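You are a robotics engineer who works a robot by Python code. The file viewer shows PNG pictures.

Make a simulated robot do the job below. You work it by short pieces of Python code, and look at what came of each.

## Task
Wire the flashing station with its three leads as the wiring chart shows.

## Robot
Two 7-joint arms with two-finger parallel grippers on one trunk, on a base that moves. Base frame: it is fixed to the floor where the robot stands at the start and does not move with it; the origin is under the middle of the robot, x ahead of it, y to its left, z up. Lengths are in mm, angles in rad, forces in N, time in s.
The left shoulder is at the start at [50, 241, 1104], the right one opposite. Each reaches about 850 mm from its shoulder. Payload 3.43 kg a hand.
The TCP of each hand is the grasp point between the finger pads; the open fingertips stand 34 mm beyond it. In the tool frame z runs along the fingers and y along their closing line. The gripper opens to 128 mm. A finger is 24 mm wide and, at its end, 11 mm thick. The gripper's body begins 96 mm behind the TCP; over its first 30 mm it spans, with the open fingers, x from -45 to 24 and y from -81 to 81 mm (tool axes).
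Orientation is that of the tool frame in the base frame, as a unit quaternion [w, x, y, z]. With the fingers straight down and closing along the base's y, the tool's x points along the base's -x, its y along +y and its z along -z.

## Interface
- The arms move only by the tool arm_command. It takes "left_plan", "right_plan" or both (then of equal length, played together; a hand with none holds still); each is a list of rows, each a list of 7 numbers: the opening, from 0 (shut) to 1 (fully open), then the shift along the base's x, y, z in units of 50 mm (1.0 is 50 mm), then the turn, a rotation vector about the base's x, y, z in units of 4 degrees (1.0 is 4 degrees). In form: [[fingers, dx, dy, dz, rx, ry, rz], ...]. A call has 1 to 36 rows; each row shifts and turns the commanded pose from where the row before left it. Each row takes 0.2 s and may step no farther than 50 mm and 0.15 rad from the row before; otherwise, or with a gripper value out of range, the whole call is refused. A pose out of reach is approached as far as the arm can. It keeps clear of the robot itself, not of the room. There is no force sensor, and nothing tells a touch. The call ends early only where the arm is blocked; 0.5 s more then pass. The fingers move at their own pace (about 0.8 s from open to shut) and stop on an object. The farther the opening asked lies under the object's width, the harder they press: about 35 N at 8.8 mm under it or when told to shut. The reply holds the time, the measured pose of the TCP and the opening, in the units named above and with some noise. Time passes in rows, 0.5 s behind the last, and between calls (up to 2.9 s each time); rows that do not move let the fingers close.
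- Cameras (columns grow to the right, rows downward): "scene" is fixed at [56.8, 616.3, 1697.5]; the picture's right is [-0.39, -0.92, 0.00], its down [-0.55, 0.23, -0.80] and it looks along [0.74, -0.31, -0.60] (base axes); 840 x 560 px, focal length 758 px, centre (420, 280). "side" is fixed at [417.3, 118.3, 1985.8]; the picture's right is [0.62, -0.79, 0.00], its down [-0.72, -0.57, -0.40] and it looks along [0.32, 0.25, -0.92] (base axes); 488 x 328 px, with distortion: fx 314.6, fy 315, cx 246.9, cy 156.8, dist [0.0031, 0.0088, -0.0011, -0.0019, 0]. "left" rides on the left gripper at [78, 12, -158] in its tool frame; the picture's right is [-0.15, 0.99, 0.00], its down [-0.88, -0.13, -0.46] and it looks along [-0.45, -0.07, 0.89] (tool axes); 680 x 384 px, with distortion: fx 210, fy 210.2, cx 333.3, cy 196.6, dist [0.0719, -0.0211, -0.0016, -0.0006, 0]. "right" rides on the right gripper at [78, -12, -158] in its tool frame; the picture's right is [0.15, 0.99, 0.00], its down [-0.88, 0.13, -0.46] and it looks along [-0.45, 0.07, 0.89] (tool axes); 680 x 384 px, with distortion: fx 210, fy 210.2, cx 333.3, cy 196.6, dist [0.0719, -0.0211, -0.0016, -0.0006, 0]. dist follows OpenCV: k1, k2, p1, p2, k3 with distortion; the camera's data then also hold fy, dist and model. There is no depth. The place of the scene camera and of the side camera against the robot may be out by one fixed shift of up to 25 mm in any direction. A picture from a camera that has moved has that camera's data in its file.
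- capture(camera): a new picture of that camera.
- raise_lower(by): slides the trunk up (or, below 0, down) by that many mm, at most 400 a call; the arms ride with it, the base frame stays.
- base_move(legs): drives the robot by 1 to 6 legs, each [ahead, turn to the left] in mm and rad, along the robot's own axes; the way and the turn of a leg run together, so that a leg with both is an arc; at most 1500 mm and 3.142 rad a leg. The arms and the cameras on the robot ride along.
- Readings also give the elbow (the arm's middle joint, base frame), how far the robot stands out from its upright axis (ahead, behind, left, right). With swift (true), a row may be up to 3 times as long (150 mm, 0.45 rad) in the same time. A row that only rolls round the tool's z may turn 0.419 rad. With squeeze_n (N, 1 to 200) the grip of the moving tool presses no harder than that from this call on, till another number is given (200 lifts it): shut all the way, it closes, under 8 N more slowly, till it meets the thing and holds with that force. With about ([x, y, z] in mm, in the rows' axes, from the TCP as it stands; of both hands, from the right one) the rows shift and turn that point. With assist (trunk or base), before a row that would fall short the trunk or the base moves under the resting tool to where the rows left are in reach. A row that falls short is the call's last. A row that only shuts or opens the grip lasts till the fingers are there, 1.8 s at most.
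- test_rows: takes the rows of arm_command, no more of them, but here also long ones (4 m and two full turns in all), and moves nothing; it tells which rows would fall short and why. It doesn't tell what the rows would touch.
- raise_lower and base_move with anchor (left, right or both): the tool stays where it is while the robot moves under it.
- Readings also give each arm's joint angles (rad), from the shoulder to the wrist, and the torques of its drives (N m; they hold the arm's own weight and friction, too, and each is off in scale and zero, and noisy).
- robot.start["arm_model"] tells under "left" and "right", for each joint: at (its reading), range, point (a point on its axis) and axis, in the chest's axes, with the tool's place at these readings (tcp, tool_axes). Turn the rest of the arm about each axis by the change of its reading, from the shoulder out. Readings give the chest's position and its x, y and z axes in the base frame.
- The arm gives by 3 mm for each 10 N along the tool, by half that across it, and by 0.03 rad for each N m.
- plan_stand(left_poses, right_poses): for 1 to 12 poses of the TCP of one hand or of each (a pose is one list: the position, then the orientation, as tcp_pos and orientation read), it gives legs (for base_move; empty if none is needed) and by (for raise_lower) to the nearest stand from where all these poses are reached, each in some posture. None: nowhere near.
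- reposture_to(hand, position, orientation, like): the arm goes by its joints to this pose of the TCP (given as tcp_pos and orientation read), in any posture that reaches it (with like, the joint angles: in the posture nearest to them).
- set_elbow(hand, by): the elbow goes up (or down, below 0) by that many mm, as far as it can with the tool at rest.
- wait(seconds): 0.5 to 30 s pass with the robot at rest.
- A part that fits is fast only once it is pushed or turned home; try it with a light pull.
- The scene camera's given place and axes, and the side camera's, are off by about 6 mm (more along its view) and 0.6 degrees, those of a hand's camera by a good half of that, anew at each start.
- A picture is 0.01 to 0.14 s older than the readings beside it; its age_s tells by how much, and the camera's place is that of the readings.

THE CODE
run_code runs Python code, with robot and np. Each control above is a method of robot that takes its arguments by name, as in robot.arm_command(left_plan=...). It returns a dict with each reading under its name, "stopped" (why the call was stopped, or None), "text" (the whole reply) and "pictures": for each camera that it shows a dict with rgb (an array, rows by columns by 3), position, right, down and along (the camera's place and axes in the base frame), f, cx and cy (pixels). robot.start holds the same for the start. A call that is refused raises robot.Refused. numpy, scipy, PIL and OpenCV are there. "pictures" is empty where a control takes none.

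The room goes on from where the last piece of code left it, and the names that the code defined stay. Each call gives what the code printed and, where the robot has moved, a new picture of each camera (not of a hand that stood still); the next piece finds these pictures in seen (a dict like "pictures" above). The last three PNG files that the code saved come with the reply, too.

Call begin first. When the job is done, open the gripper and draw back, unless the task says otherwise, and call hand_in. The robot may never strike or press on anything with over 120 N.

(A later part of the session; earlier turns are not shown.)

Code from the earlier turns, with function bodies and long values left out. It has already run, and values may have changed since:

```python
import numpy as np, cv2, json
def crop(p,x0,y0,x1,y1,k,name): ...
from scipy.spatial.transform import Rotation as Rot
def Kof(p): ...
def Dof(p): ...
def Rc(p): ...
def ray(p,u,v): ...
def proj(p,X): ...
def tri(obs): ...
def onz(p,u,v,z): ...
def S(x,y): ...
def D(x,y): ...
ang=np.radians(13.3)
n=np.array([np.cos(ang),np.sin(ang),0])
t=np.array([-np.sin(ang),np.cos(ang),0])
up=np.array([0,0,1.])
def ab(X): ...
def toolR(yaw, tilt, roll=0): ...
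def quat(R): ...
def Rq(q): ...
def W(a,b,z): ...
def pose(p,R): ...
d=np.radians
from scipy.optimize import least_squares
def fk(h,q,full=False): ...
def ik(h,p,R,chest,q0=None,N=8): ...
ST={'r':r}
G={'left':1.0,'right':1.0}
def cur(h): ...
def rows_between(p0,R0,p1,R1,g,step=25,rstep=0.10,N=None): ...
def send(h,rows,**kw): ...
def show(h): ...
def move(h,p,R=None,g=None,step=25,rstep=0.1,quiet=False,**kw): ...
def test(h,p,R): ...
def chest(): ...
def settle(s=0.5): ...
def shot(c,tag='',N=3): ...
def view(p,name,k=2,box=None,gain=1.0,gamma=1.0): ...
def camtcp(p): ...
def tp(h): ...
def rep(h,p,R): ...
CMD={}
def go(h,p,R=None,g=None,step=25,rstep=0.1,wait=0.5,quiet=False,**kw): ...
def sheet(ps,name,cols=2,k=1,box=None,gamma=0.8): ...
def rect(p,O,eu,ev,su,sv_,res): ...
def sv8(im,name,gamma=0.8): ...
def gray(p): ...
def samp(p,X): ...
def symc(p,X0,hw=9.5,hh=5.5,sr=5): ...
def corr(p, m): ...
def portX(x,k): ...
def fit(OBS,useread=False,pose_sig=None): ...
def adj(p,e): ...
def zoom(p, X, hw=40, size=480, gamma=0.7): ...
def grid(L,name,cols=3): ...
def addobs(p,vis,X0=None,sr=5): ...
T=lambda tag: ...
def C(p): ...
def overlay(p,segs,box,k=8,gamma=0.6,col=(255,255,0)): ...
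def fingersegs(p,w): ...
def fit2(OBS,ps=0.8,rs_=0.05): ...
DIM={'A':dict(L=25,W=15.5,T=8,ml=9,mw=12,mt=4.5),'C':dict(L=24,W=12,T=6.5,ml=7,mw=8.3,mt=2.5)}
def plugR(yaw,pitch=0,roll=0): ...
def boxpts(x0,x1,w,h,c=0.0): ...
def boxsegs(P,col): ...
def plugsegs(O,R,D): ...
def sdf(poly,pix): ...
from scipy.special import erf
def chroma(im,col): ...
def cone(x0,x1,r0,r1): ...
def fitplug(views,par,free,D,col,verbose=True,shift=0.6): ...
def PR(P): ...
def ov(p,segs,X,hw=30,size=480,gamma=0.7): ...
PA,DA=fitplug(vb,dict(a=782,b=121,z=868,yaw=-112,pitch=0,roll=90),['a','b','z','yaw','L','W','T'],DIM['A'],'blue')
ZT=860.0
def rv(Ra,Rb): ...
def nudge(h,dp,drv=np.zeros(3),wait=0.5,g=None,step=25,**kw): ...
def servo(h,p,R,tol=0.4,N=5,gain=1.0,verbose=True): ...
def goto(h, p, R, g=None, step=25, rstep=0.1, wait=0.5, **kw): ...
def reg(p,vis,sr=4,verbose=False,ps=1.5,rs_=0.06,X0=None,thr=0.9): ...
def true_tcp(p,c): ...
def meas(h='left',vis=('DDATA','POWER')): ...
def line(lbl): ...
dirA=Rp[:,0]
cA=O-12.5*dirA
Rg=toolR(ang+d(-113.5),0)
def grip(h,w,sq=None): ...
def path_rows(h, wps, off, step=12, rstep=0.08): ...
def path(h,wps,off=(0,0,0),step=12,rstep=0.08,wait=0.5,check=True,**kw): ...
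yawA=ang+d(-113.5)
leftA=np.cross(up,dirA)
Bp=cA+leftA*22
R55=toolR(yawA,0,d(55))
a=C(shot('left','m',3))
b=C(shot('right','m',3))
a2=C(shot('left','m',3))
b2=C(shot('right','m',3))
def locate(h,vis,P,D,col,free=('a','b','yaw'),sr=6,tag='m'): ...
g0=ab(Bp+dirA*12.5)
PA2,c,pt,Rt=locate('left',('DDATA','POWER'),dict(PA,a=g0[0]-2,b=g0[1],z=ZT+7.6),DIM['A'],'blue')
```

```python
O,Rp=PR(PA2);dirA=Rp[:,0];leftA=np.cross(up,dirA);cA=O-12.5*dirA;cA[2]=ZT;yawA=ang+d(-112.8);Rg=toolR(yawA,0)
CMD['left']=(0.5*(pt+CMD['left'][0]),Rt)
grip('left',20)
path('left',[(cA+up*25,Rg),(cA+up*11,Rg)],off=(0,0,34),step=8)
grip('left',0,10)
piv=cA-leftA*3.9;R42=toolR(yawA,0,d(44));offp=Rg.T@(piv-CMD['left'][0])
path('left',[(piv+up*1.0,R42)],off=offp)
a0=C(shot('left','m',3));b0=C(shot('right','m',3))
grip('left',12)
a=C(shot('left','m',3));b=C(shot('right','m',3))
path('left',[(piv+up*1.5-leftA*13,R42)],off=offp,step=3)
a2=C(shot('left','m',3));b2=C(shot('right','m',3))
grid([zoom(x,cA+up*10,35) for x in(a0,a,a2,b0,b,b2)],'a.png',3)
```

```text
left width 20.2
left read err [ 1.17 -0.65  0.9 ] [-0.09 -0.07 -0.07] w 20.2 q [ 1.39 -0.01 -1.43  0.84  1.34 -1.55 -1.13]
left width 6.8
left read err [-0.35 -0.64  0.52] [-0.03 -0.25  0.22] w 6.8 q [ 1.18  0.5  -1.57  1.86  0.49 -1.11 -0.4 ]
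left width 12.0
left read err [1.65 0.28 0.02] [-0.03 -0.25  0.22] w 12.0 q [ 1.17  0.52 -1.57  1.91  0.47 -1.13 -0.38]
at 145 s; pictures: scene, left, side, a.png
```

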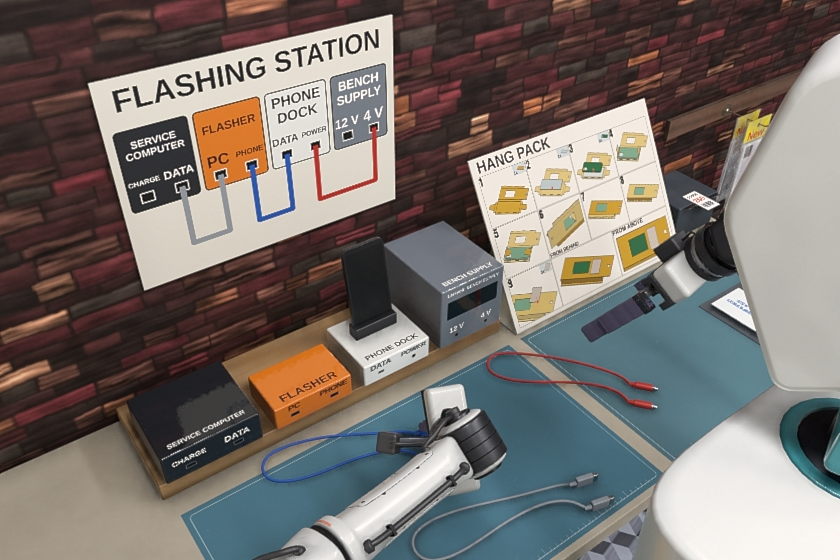

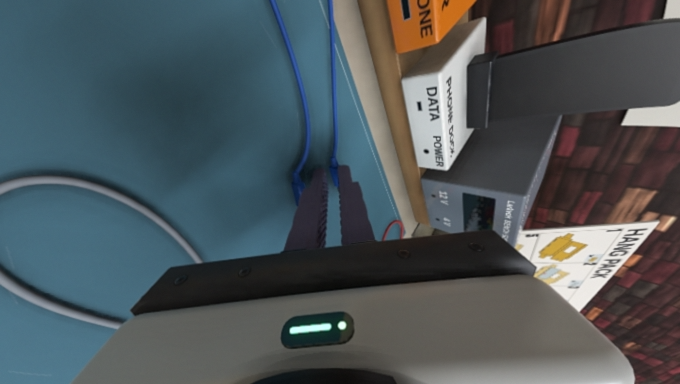

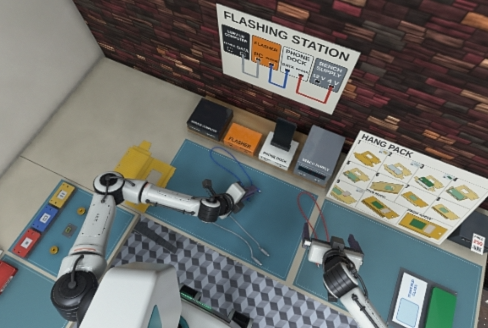

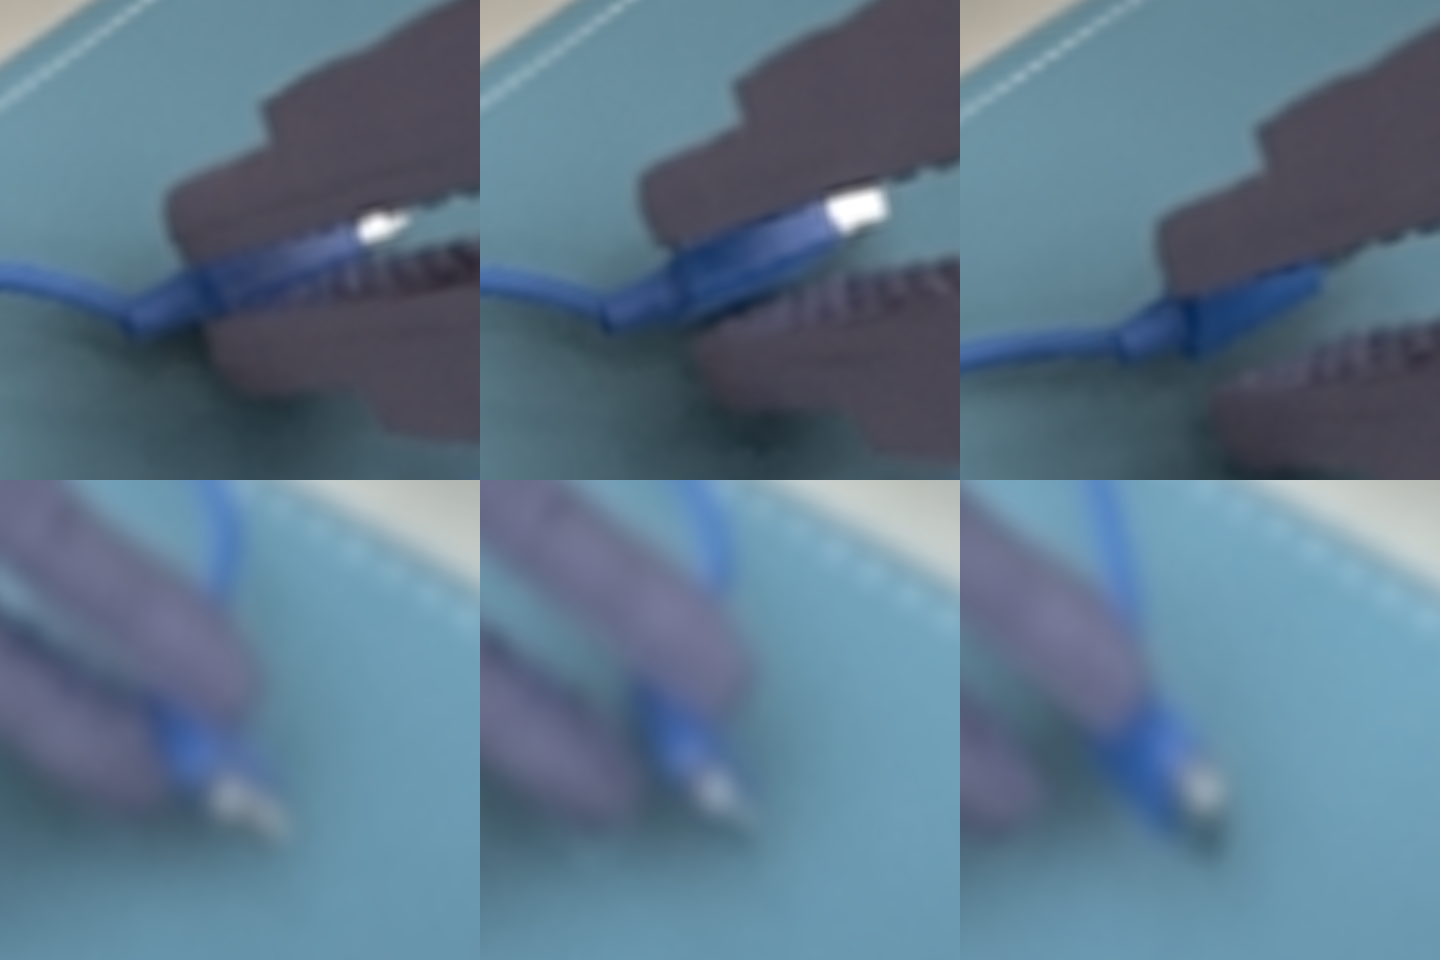

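```python
path('left',[(piv+up*25-leftA*20,R42),(piv+up*40,Rg)],off=offp)
PA2,c,pt,Rt=locate('left',('DDATA','POWER'),dict(PA2,roll=-90),DIM['A'],'blue')
def rgrasp(P,D,ov_=7.0,tilt=20,clear=1.5):
    # right hand on the front part of a plug that stands on edge
    O,Rp=PR(P);dr=Rp[:,0];R=toolR(ang+d(P['yaw']+180),d(tilt))
    # finger edge towards the plug's rear is tool x=-12; lowest corner is x=+12,z=34
    zt=ZT+clear-(R@np.array([12,0,34.]))[2]
    e0=R@np.array([-12,0,0.]);ez=R[:,2];sx=(O[2]-zt-e0[2])/ez[2]
    p=O-dr*ov_-(e0+ez*sx);return p,R,sx
def lgrasp(O,Rp,back=8.0,tilt=12,depth=7.0):
    R=Rp@toolR(0,d(tilt));pt_=np.array([-12,0,34-depth]) # front edge of finger crosses plug axis here
    return O-Rp[:,0]*back-R@pt_,R
pR,RR,sx=rgrasp(PA2,DIM['A']);print(ab(pR),sx)
O0,Rp0=PR(PA2);Rrel=Rp0.T@RR;prel=Rp0.T@(pR-O0)
ch=chest();qr=np.array(ST['r']['right_joint angles']);ql=np.array(ST['r']['left_joint angles'])
for x in ik('right',pR,RR,ch,qr,1): print('pick',x[0],x[1],ab(x[2]))
for psi in(-90,-70,-50):
    Oh=W(760,140,968);Rh=plugR(d(psi))
    for x in ik('right',Oh+Rh@prel,Rh@Rrel,ch,qr,5): print(psi,'R',x[0],x[1],ab(x[2]))
    for x in ik('left',*lgrasp(Oh,Rh),ch,ql,1): print(psi,'L',x[0],x[1],ab(x[2]))
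```

```text
left read err [ 1.12 -0.43 -0.3 ] [-0.01 -0.16  0.01] w 12.0 q [ 1.46 -0.   -1.44  0.87  1.4  -1.6  -1.11]
reg 2 [-1.29 -0.8   0.78] true-cmd [-0.29 -0.58  0.2 ] [-0.17 -0.26 -0.12]
{'a': 809.19, 'b': 118.54, 'yaw': -98.11} rms 0.885 [ 0. -0.]
[806.84 102.03 897.55] 36.24380121028573
pick 0.58 [ 1.63  0.24 -1.98  1.14  2.02 -0.95 -0.68] [ 594.5  -180.76 1213.46]
-90 R 0.52 [ 1.13  0.43 -1.98  2.   -0.69 -1.43  0.32] [ 548.36 -236.22 1073.15]
-90 R 0.52 [ 0.72  0.5  -1.54  2.   -0.85 -1.16  0.03] [ 476.22 -255.37  992.26]
-90 R 0.52 [ 0.01  0.18 -0.76  2.   -0.89 -0.55 -0.62] [ 305.58 -167.59  896.37]
-90 R 0.52 [ 0.64  0.49 -1.45  2.   -0.87 -1.1  -0.02] [ 459.63 -253.94  977.84]
-90 R 0.5 [-0.06  0.1  -0.68  2.    2.31  0.47  2.38] [ 285.   -144.56  893.73]
-90 L 0.5 [ 1.52  0.38 -1.43  1.38  1.61 -1.51 -0.58] [ 579.98  453.02 1190.58]
-70 R 0.53 [ 1.09  0.7  -1.86  1.98 -0.97 -0.82  0.5 ] [ 508.64 -310.63 1084.42]
-70 R 0.53 [-0.    0.23 -0.47  1.98  0.67 -0.33 -2.01] [ 305.72 -188.4   899.89]
-70 R 0.53 [ 0.29  0.57 -0.89  1.98 -0.58 -0.3  -0.42] [ 378.5  -278.95  948.47]
-70 R 0.53 [-0.02  0.21 -0.45  1.98  0.71 -0.34 -2.07] [ 302.33 -181.94  898.47]
-70 R 0.27 [ 0.27  0.56 -0.87  1.98  2.59  0.29  2.67] [ 375.61 -276.57  946.07]
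-70 L 0.5 [ 1.48  0.41 -1.39  1.5   1.51 -1.51 -0.14] [ 576.26  462.16 1181.55]
-50 R 0.74 [ 0.94  0.8  -1.53  1.78 -2.07 -0.31  1.54] [ 475.68 -334.33 1068.27]
-50 R 0.74 [ 0.44  0.65 -0.86  1.78 -0.87  0.25  0.05] [ 410.98 -302.37  978.8 ]
-50 R 0.74 [ 0.26  0.48 -0.57  1.78 -1.34  0.46  0.36] [ 379.02 -259.6   938.04]
-50 R 0.14 [ 0.53  0.71 -0.99  1.78  2.67 -0.19  2.86] [ 424.91 -314.52  997.38]
-50 L 0.5 [ 1.49  0.41 -1.4   1.59  1.44 -1.51  0.29] [ 576.34  462.26 1183.16]
at 148 s; pictures: scene, left, side
```

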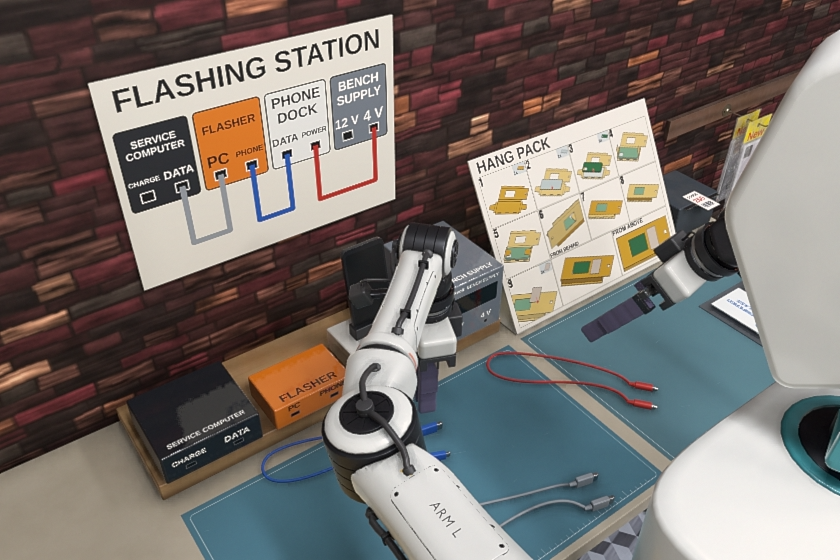

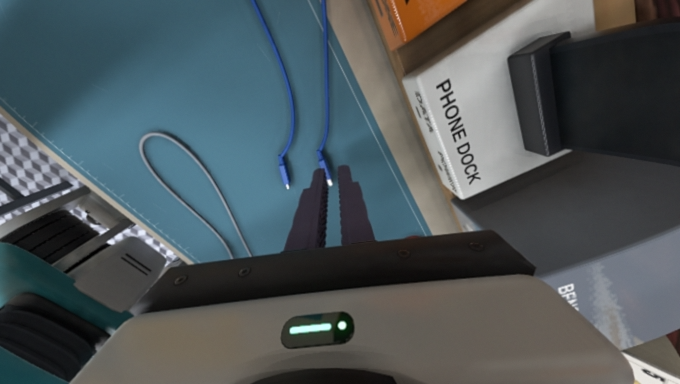

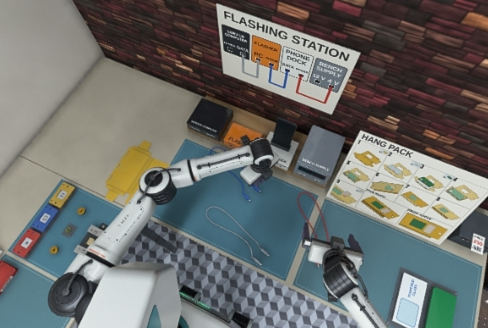

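```python
def coarse(p,P,D,col,rad=12,yr=20):
    O,R=PR(P);uv=proj(p,O-R[:,0]*12)[0];hw=int(60*210/np.linalg.norm(O-p['position']))+8
    x0,y0=max(0,int(uv[0])-hw),max(0,int(uv[1])-hw);im=p['rgbf'][y0:int(uv[1])+hw,x0:int(uv[0])+hw];c=chroma(im,col)
    if col=='grey': c=np.where(im.sum(2)>np.median(im.sum(2))*0.75,c,np.median(c))
    U,V=np.meshgrid(np.arange(im.shape[1])+x0,np.arange(im.shape[0])+y0);pix=np.c_[U.ravel(),V.ravel()].astype(float);c=c.ravel();best=(-9,None)
    body=cone(-D['L'],0,D['W']/2,D['W']/2) if D.get('round') else boxpts(-D['L'],0,D['W'],D['T'],0.8)
    for dy in np.arange(-yr,yr+1,8):
        R=plugR(d(P['yaw']+dy),d(P['pitch']),d(P['roll']))
        for da in np.arange(-rad,rad+1,2.):
            for db in np.arange(-rad,rad+1,2.):
                s_=sdf(proj(p,O+da*n+db*t+body@R.T),pix);i_=s_<0;o_=(s_>0.5)&(s_<3.5)
                if i_.sum()<5: continue
                v=c[i_].mean()-c[o_].mean()
                if v>best[0]: best=(v,dict(P,a=P['a']+da,b=P['b']+db,yaw=P['yaw']+dy))
    return best[1]
def locate(h,vis,P,D,col,free=('a','b','yaw'),sr=6,tag='m',rad=0,yr=16):
    p=shot(h,tag,4);c=reg(p,vis,sr=sr,ps=1.5) if vis else dict(C(p),e=np.zeros(6),nob=0);pt,Rt=true_tcp(p,c)
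    print('reg',c['nob'],ab(c['e'][:3]),'true-cmd',ab(pt-CMD[h][0]),np.degrees(ab(rv(Rt,CMD[h][1]))))
    P2=None
    if P is not None:
        if rad: P=coarse(c,P,D,col,rad,yr)
        P2,_=fitplug([c],P,list(free),D,col,shift=0.01)
    return P2,c,pt,Rt
grip('left',32)
PA2,c,pt,Rt=locate('left',('DDATA','POWER'),dict(PA2,a=797,b=114,yaw=-112),DIM['A'],'blue',rad=8)
im0=ov(c,plugsegs(*PR(PA2),DIM['A']),PR(PA2)[0],40)
path('left',[(W(760,200,1010),toolR(ang+d(-80),d(12))),(W(720,380,1030),toolR(ang+d(-60),d(12)))],step=25,rstep=0.1)
pR,RR,sx=rgrasp(PA2,DIM['A'],ov_=6.5,tilt=5);print(sx)
G['right']=26/128
path('right',[(pR+up*90-t*40,RR),(pR+up*30,RR)],step=20,rstep=0.1)
PA3,c,pt,Rt=locate('right',('DDATA','POWER','PHONE'),PA2,DIM['A'],'blue',rad=4,yr=0)
grid([im0,ov(c,plugsegs(*PR(PA3),DIM['A']),PR(PA3)[0],40)],'a.png',2)
```

```text
left width 32.2
reg 2 [-1.33 -0.75  0.88] true-cmd [-0.3  -0.44  0.29] [-0.17 -0.26 -0.11]
{'a': 793.96, 'b': 115.21, 'yaw': -102.49} rms 0.332 [-0.  0.]
left read err [ 2.76 -0.18  0.4 ] [-0.04  0.15  0.26] w 32.2 q [ 1.41  0.97 -1.17  1.75  1.59 -1.65 -0.28]
29.9764269156077
right read err [ 1.33 -0.53 -1.92] [ 0.19 -0.02 -0.41] w 25.8 q [ 1.68  0.1  -1.94  1.08  1.88 -1.23 -0.43]
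reg 2 [ 0.03  0.46 -1.08] true-cmd [ 0.72  0.14 -2.92] [ 0.06  0.03 -0.15]
{'a': 794.7, 'b': 120.11, 'yaw': -105.76} rms 0.457 [-0. -0.]
at 158 s; pictures: scene, right, left, side, a.png
```

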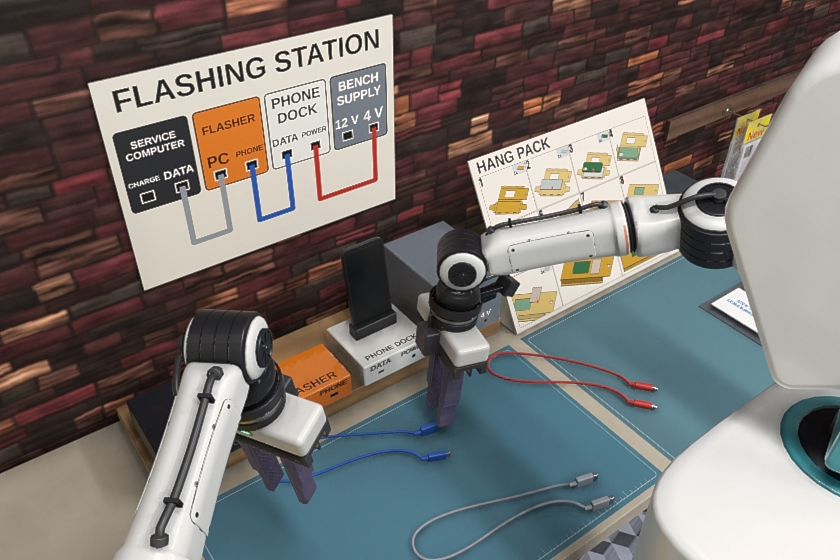

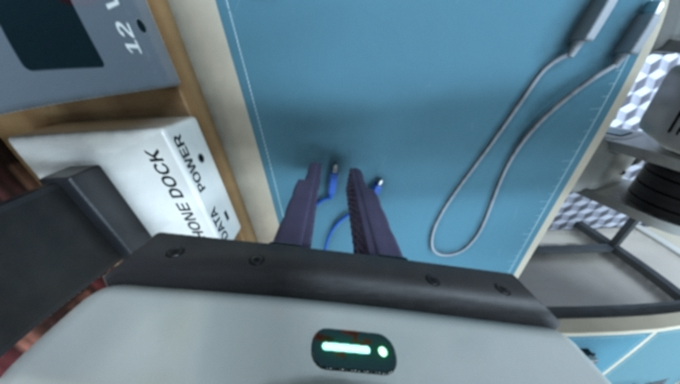

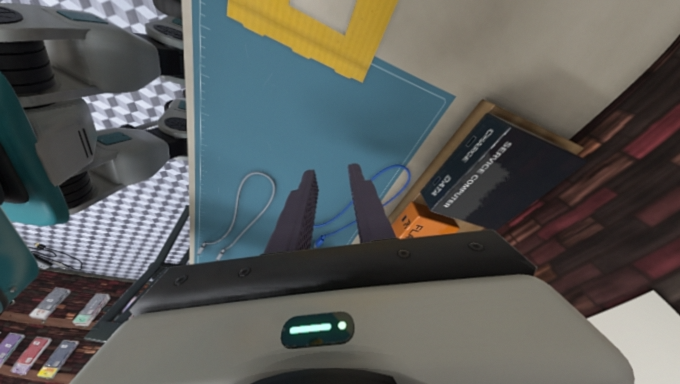

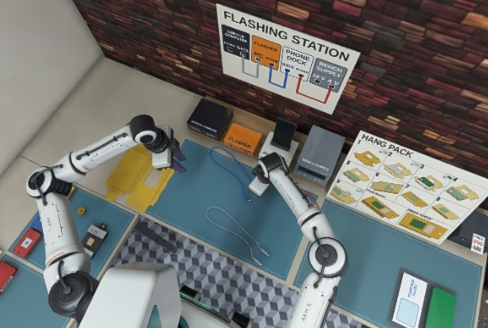

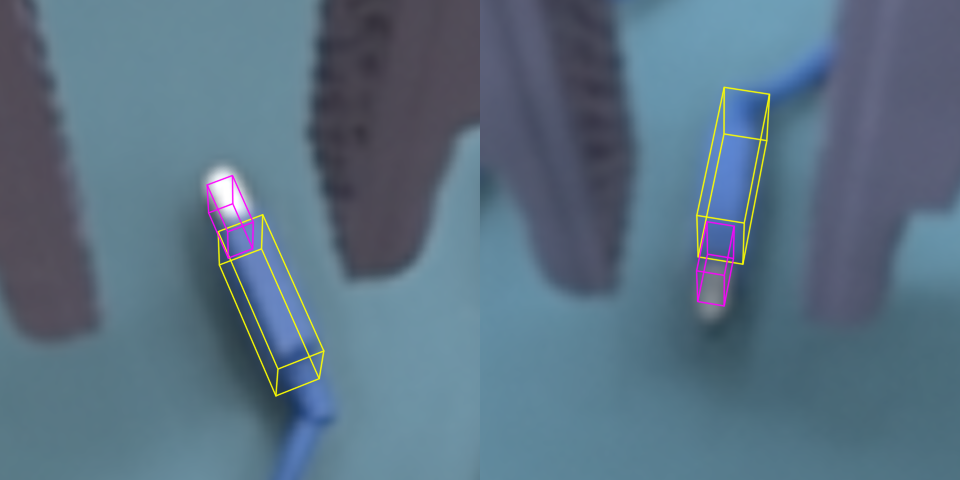

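```python
def fitplug(views,par,free,D,col,verbose=True,shift=0.6,occ=None):
    par=dict(par);D=dict(D)
    def unpack(x):
        P=dict(par);DD=dict(D)
        for k,v in zip(free,x): (P if k in P else DD)[k]=v
        return P,DD
    def geo(P,DD):
        O,R=PR(P)
        body=cone(-DD['L'],0,DD['W']/2,DD['W']/2) if DD.get('round') else boxpts(-DD['L'],0,DD['W'],DD['T'],0.8)
        met=cone(0,DD['ml'],DD['mw']/2,DD['mw']/2) if DD.get('round') else boxpts(0,DD['ml'],DD['mw'],DD['mt'])
        return O,R,O+body@R.T,O+cone(-DD['L']-10,-DD['L'],2.3,3.2)@R.T,O+met@R.T
    x=np.array([par[k] if k in par else D[k] for k in free]+[0,0]*len(views),float)
    for it,mg in enumerate((5,3,3)):
        O,R,Bd,Cn,Mt=geo(*unpack(x));data=[]
        for j,p in enumerate(views):
            uv=proj(p,Bd);lo=np.maximum(np.floor(uv.min(0))-10,0).astype(int);hi=np.minimum(np.ceil(uv.max(0))+10,p['rgb'].shape[1::-1]).astype(int)
            U,V=np.meshgrid(np.arange(lo[0],hi[0]),np.arange(lo[1],hi[1]));pix=np.c_[U.ravel(),V.ravel()].astype(float)
            m=sdf(uv,pix)<mg
            for oc in (occ[j] if occ else []): m&=sdf(proj(p,oc),pix)>1.5
            pix=pix[m];im=p['rgbf'] if 'rgbf' in p else p['rgb'].astype(float)
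            data.append((pix,chroma(im[pix[:,1].astype(int),pix[:,0].astype(int)],col)))
        def f(x):
            O,R,Bd,Cn,Mt=geo(*unpack(x));out=[]
            for i,(p,(pix,c)) in enumerate(zip(views,data)):
                e=x[len(free)+2*i:len(free)+2*i+2];bl_=1.414*(1.0 if p.get('cam')=='left' else 1.3)
                al=0.5-0.5*erf(np.minimum(sdf(proj(p,Bd)+e,pix),sdf(proj(p,Cn)+e,pix))/bl_);am=0.5-0.5*erf(sdf(proj(p,Mt)+e,pix)/bl_)
                if (p['position']-O)@R[:,0]>0: al=al*(1-am)
                else: am=am*(1-al)
                M=np.c_[al,am,1-al-am];k=np.linalg.lstsq(M,c,rcond=1e-3)[0];out+=[(M@k-c)/c.std(),e/shift*0.7]
            return np.concatenate(out)
        r=least_squares(f,x,x_scale=1.0,loss='soft_l1',f_scale=0.5,max_nfev=30);x=r.x
    P,DD=unpack(x)
    if verbose: print({k:round(float(v),2) for k,v in zip(free,x)},'rms',round(float(np.sqrt(np.mean(r.fun**2))),3),x[len(free):])
    return P,DD
PA3,_=fitplug([c],PA2,['a','b','yaw'],DIM['A'],'blue',shift=0.01)
CMD['right']=(pt,Rt)
PA4=dict(PA2,a=794.2,b=0.5*(PA2['b']+PA3['b']),yaw=-103.5)
pR,RR,sx=rgrasp(PA4,DIM['A'],ov_=6.5,tilt=5,clear=2.0)
path('right',[(pR+up*15,RR),(pR,RR)],step=8)
_,c,pt,Rt=locate('right',('DDATA','POWER'),None,None,None)
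grip('right',0,200)
a=C(shot('left','m',3));b=C(shot('right','m',3))
grid([zoom(x,PR(PA4)[0],35) for x in(c,b,a)],'a.png',3)
```

```text
{'a': 793.64, 'b': 113.7, 'yaw': -103.07} rms 0.259 [-0.  0.]
right read err [ 1.87 -0.63  2.98] [0.27 0.08 0.2 ] w 25.8 q [ 1.63  0.1  -1.94  1.06  1.85 -1.2  -0.43]
reg 1 [0.35 0.17 0.37] true-cmd [1.02 0.49 1.7 ] [0.23 0.16 0.35]
right width 6.8
at 161 s; pictures: scene, right, side, a.png
```

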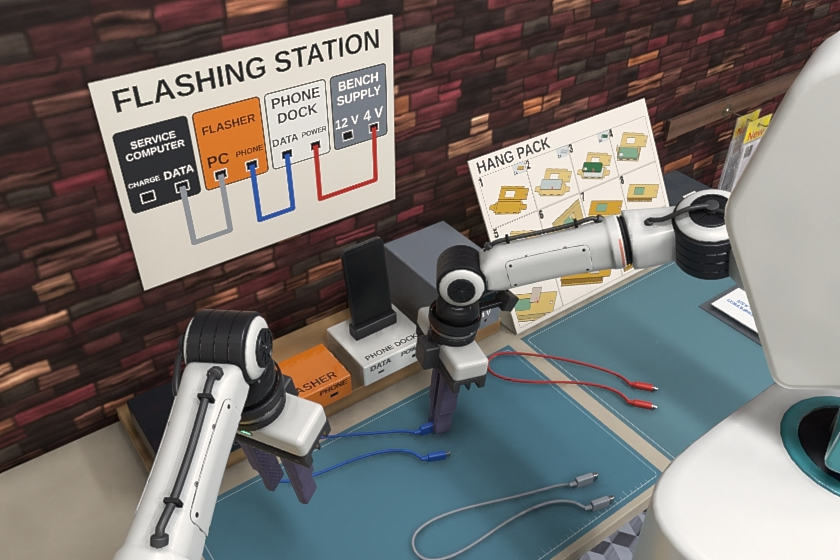

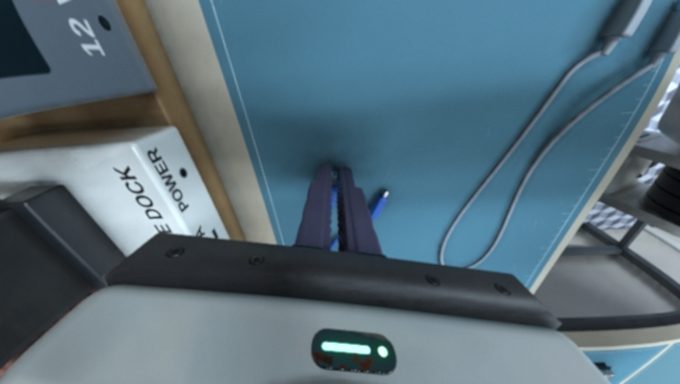

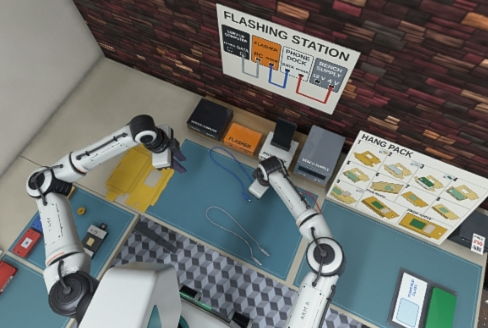

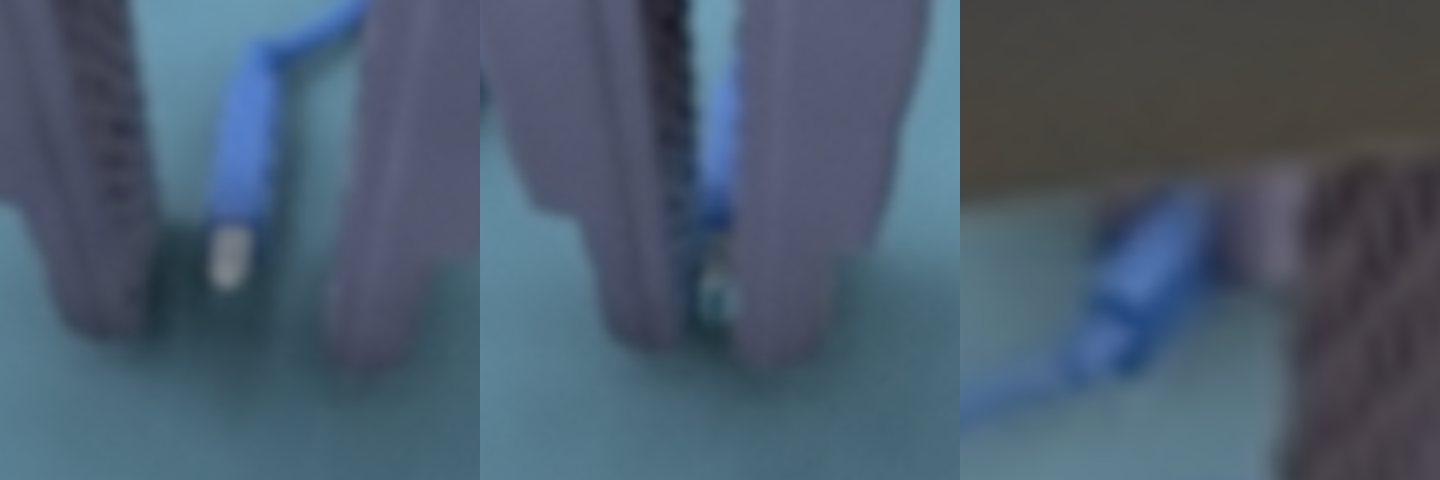

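```python
O0,Rp0=PR(PA4);offR=Rt.T@(O0-pt);offR[1]=0;RrelR=Rp0.T@RR;print(offR)
CMD['right']=(0.5*(pt+CMD['right'][0]),CMD['right'][1])
def RH(yaw,roll): return plugR(d(yaw),0,d(roll))@RrelR
Oh=W(770,140,970)
path('right',[(O0+up*30,RR),(W(780,130,960),RH(-85,-60))],off=offR,step=15);show('right')
path('right',[(Oh,RH(-65,0))],off=offR,step=15);show('right')
```

```text
[-4.56  0.   31.56]
right read err [ 0.49 -1.71  2.62] [-0.15  0.04 -0.11] w 6.8 q [ 1.97  0.22 -2.07  1.76  1.33 -0.96 -0.02]
right ab [765.67 119.67 989.5 ] w 6.8 q [ 1.97  0.22 -2.07  1.76  1.33 -0.96 -0.02] elb [ 576.89 -177.27 1315.8 ] t 164.0
right read err [-0.35 -1.07  0.8 ] [ 0.12 -0.14 -0.05] w 6.8 q [ 1.36  0.47 -2.2   1.99 -0.72 -1.27  0.58]
right ab [744.59 119.2  970.8 ] w 6.8 q [ 1.36  0.47 -2.2   1.99 -0.72 -1.27  0.58] elb [ 565.88 -248.65 1133.9 ] t 167.7
at 168 s; pictures: scene, right, side
```

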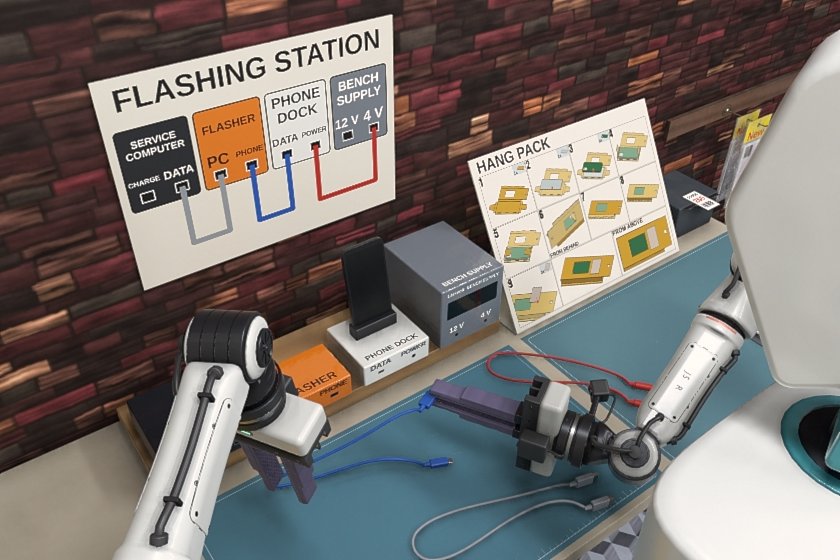

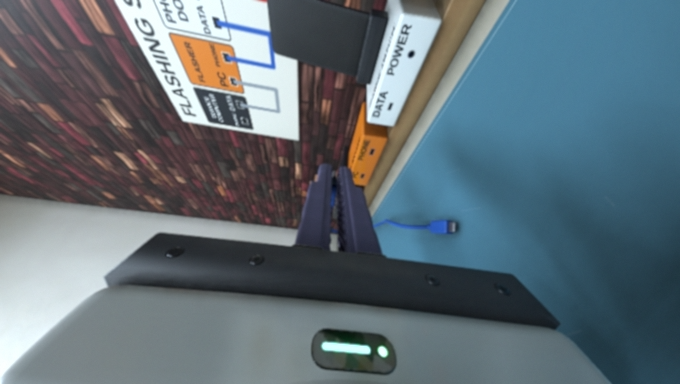

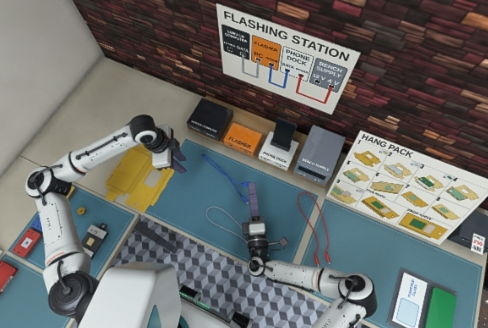

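```python
Rh=plugR(d(-65));pLg,RLg=lgrasp(Oh,Rh,back=9.5,tilt=12,depth=7)
G['left']=34/128
path('left',[(pLg+up*60-Rh[:,0]*60,RLg),(pLg+up*35-Rh[:,0]*10,RLg)],step=20)
Ph=dict(a=770,b=140,z=970,yaw=-65,pitch=0,roll=0)
_,cl,ptl,Rtl=locate('left',('DDATA','PHONE','PC'),None,None,None)
_,cr,ptr,Rtr=locate('right',('DDATA','POWER','PHONE'),None,None,None)
Oe=ptr+Rtr@offR;Re=Rtr@RrelR.T;print(ab(Oe),np.degrees(Rot.from_matrix(Re).as_euler('ZYX'))-[13.3,0,0])
sg=plugsegs(Oe,Re,DIM['A'])
grid([ov(x,sg,Oe-Re[:,0]*10,35,600) for x in(cl,cr)],'a.png',2)
```

```text
left read err [ 3.12 -2.9  -0.82] [-0.05 -0.21  0.23] w 33.9 q [ 1.51  0.4  -1.28  1.5   1.5  -1.62 -0.06]
reg 3 [-0.03  0.77  0.22] true-cmd [ 1.55 -2.3   1.34] [-0.09 -0.18  0.28]
reg 3 [0.28 0.49 1.3 ] true-cmd [0.97 1.24 0.43] [-0.12 -0.26  0.09]
[770.94 141.28 970.5 ] [-64.91  -0.22   0.18]
at 171 s; pictures: scene, left, side, a.png
```

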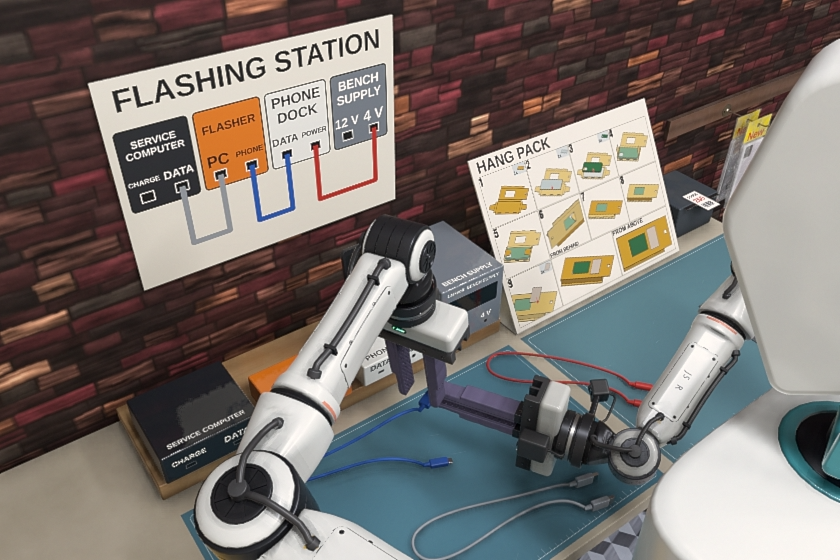

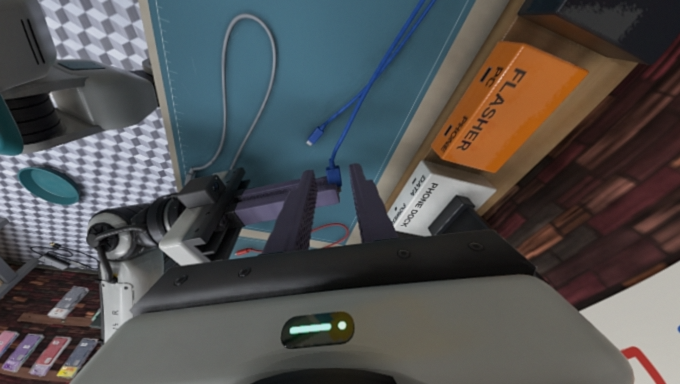

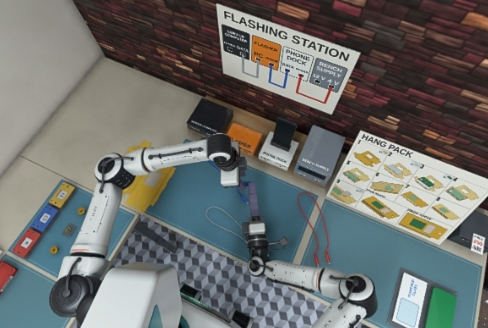

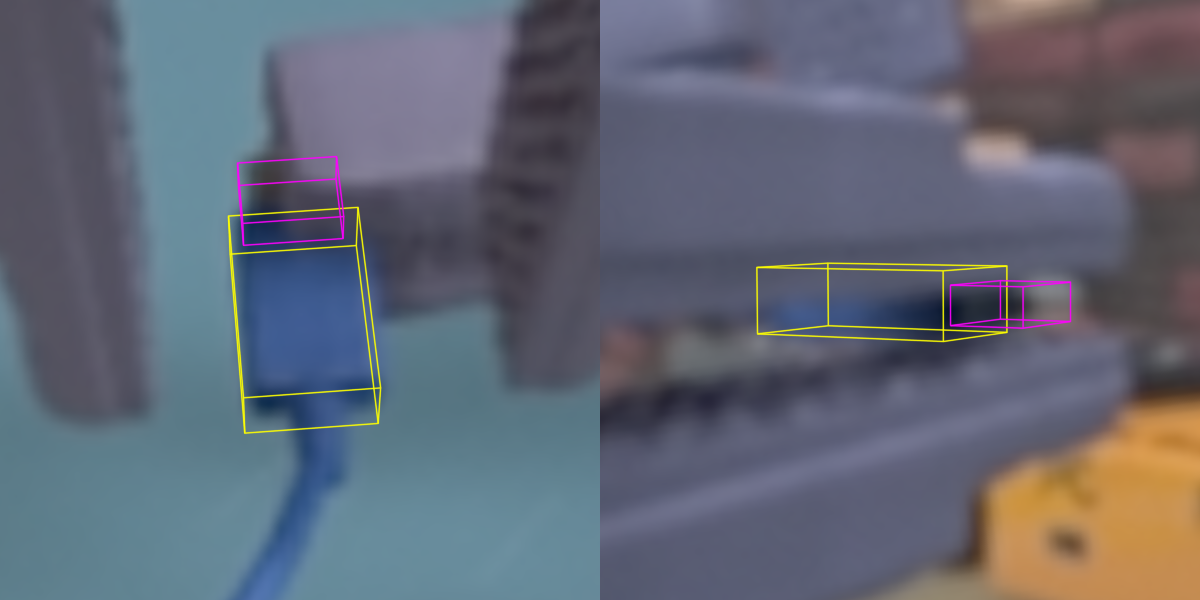

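```python
def fingerboxes(p,R,w,z0=-10):
    return [p+np.array([[x,sg*(w/2+y),z] for x in(-12,12) for y in(0,11) for z in(z0,34)])@R.T for sg in(1,-1)]
def P_from(O,R):
    e=Rot.from_matrix(R).as_euler('ZYX');o=ab(O);return dict(a=o[0],b=o[1],z=o[2],yaw=np.degrees(e[0]-ang),pitch=-np.degrees(e[1]),roll=np.degrees(e[2]))
Pe=P_from(Oe,Re)
Pf,_=fitplug([cl],Pe,['a','b','yaw'],DIM['A'],'blue',shift=0.01,occ=[fingerboxes(ptr,Rtr,7)])
Of,Rf=PR(dict(Pf,yaw=0.5*(Pf['yaw']+Pe['yaw'])))
print('finger edge of right behind front',[round(float(-(ptr+Rtr@np.array([-12,0,z])-Of)@Rf[:,0]),1) for z in(34,24,14,0)])
CMD['left']=(ptl,Rtl)
pLg,RLg=lgrasp(Of,Rf,back=10.5,tilt=12,depth=7)
path('left',[(pLg+up*20-Rf[:,0]*5,RLg),(pLg,RLg)],step=6)
_,cl,ptl,Rtl=locate('left',('DDATA','PHONE','PC'),None,None,None)
_,cr,ptr,Rtr=locate('right',('DDATA','POWER','PHONE'),None,None,None)
Pg,_=fitplug([cl],Pf,['a','b','yaw'],DIM['A'],'blue',shift=0.01,occ=[fingerboxes(ptr,Rtr,7)+fingerboxes(ptl,Rtl,34)])
Og,Rg_=PR(Pg);print('plug in left tool',Rtl.T@(Og-ptl))
sg=plugsegs(Og,Rg_,DIM['A'])
grid([ov(x,sg,Of-Rf[:,0]*10,35,600) for x in(cl,cr)],'a.png',2)
```

```text
{'a': 770.91, 'b': 138.77, 'yaw': -66.06} rms 0.226 [ 0. -0.]
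finger edge of right behind front [9.9, 8.9, 8.0, 6.6]
left read err [0.75 2.37 0.09] [ 0.08  0.24 -0.32] w 33.9 q [ 1.45  0.39 -1.31  1.49  1.45 -1.56 -0.08]
reg 3 [ 0.65 -0.15  0.32] true-cmd [-0.52  1.31  0.77] [ 0.02  0.09 -0.39]
reg 3 [0.33 0.43 1.37] true-cmd [0.92 1.21 0.42] [-0.11 -0.26  0.09]
{'a': 770.83, 'b': 138.74, 'yaw': -66.36} rms 0.255 [-0. -0.]
plug in left tool [-23.51   0.08  30.21]
at 173 s; pictures: scene, left, side, a.png
```

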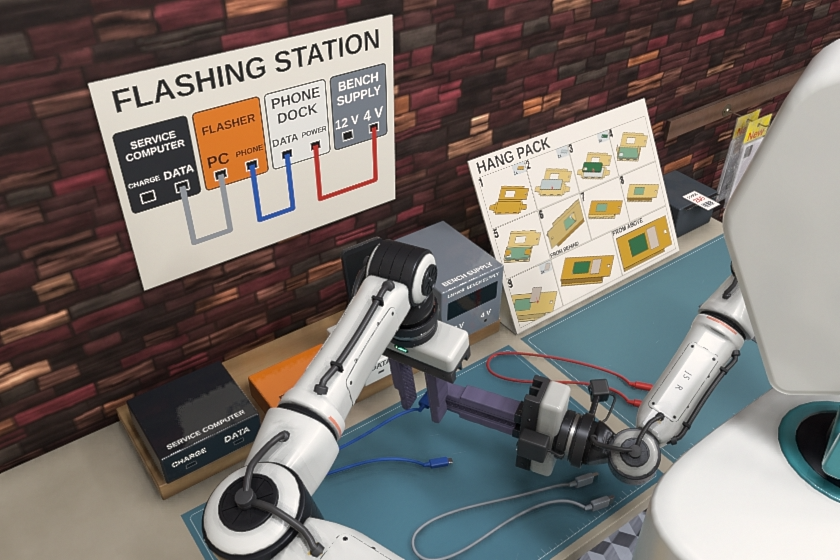

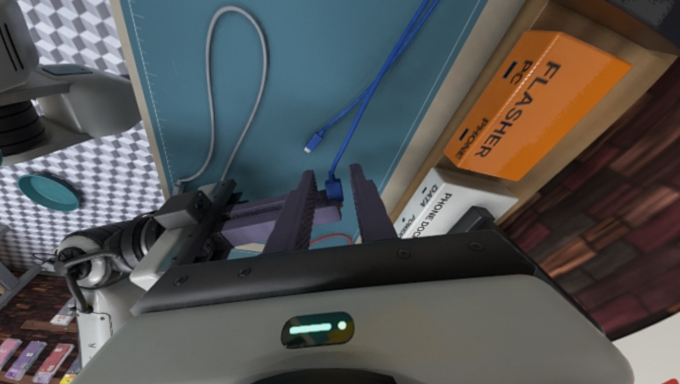

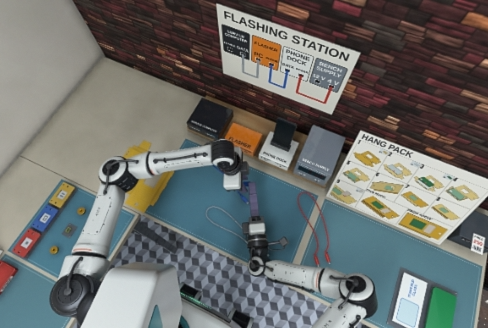

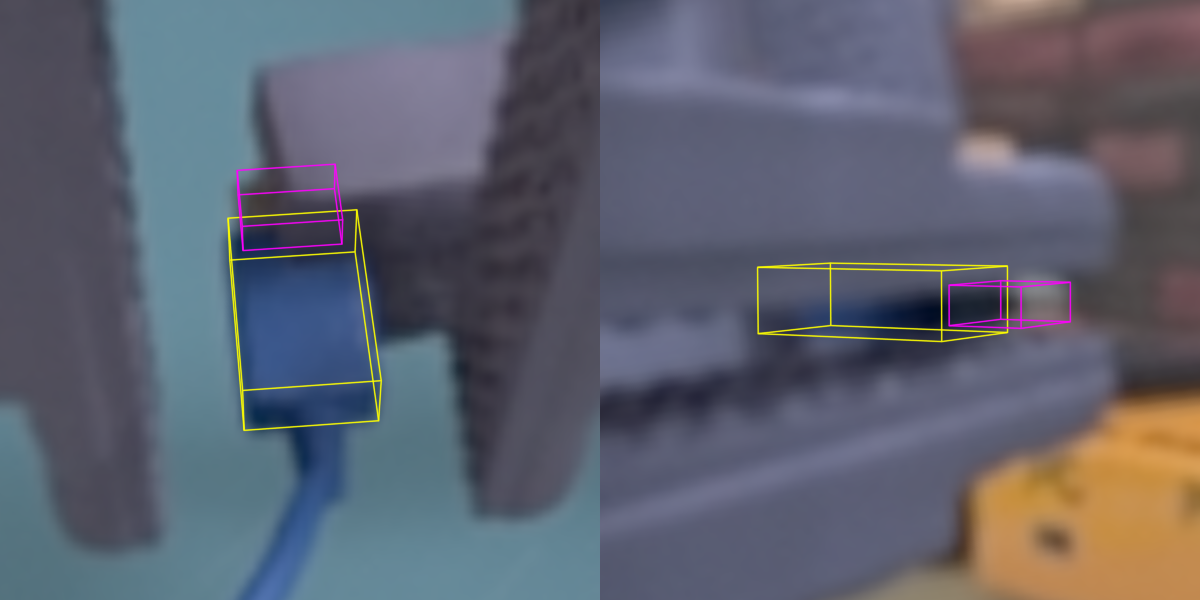

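```python
grip('left',0,15)
grip('right',30)
grip('left',0,200)
pr,Rr_=CMD['right']
path('right',[(pr-Rr_[:,2]*30+Rf[:,0]*5,Rr_)],step=10)
grip('right',70)
_,cl,ptl,Rtl=locate('left',('DDATA','PHONE','PC'),None,None,None)
_,cr,ptr,Rtr=locate('right',('DDATA','POWER','PHONE'),None,None,None)
sg=plugsegs(Og,Rg_,DIM['A'])
grid([ov(x,sg,Of-Rf[:,0]*10,35,600) for x in(cl,cr)]+[zoom(x,Of-Rf[:,0]*10,35,600) for x in(cl,cr)],'a.png',2)
```

```text
left width 15.2
right width 29.9
left width 14.8
right read err [ 0.44 -2.36  1.08] [ 0.07 -0.03  0.06] w 29.9 q [ 1.32  0.57 -2.17  2.1  -0.78 -1.28  0.51]
right width 69.7
reg 3 [ 0.69 -0.15  0.32] true-cmd [-0.53  1.42  0.39] [ 0.01  0.09 -0.38]
reg 3 [-0.25  0.79  1.88] true-cmd [-0.38 -0.26  1.  ] [-0.14 -0.17  0.03]
at 181 s; pictures: scene, right, left, side, a.png
```

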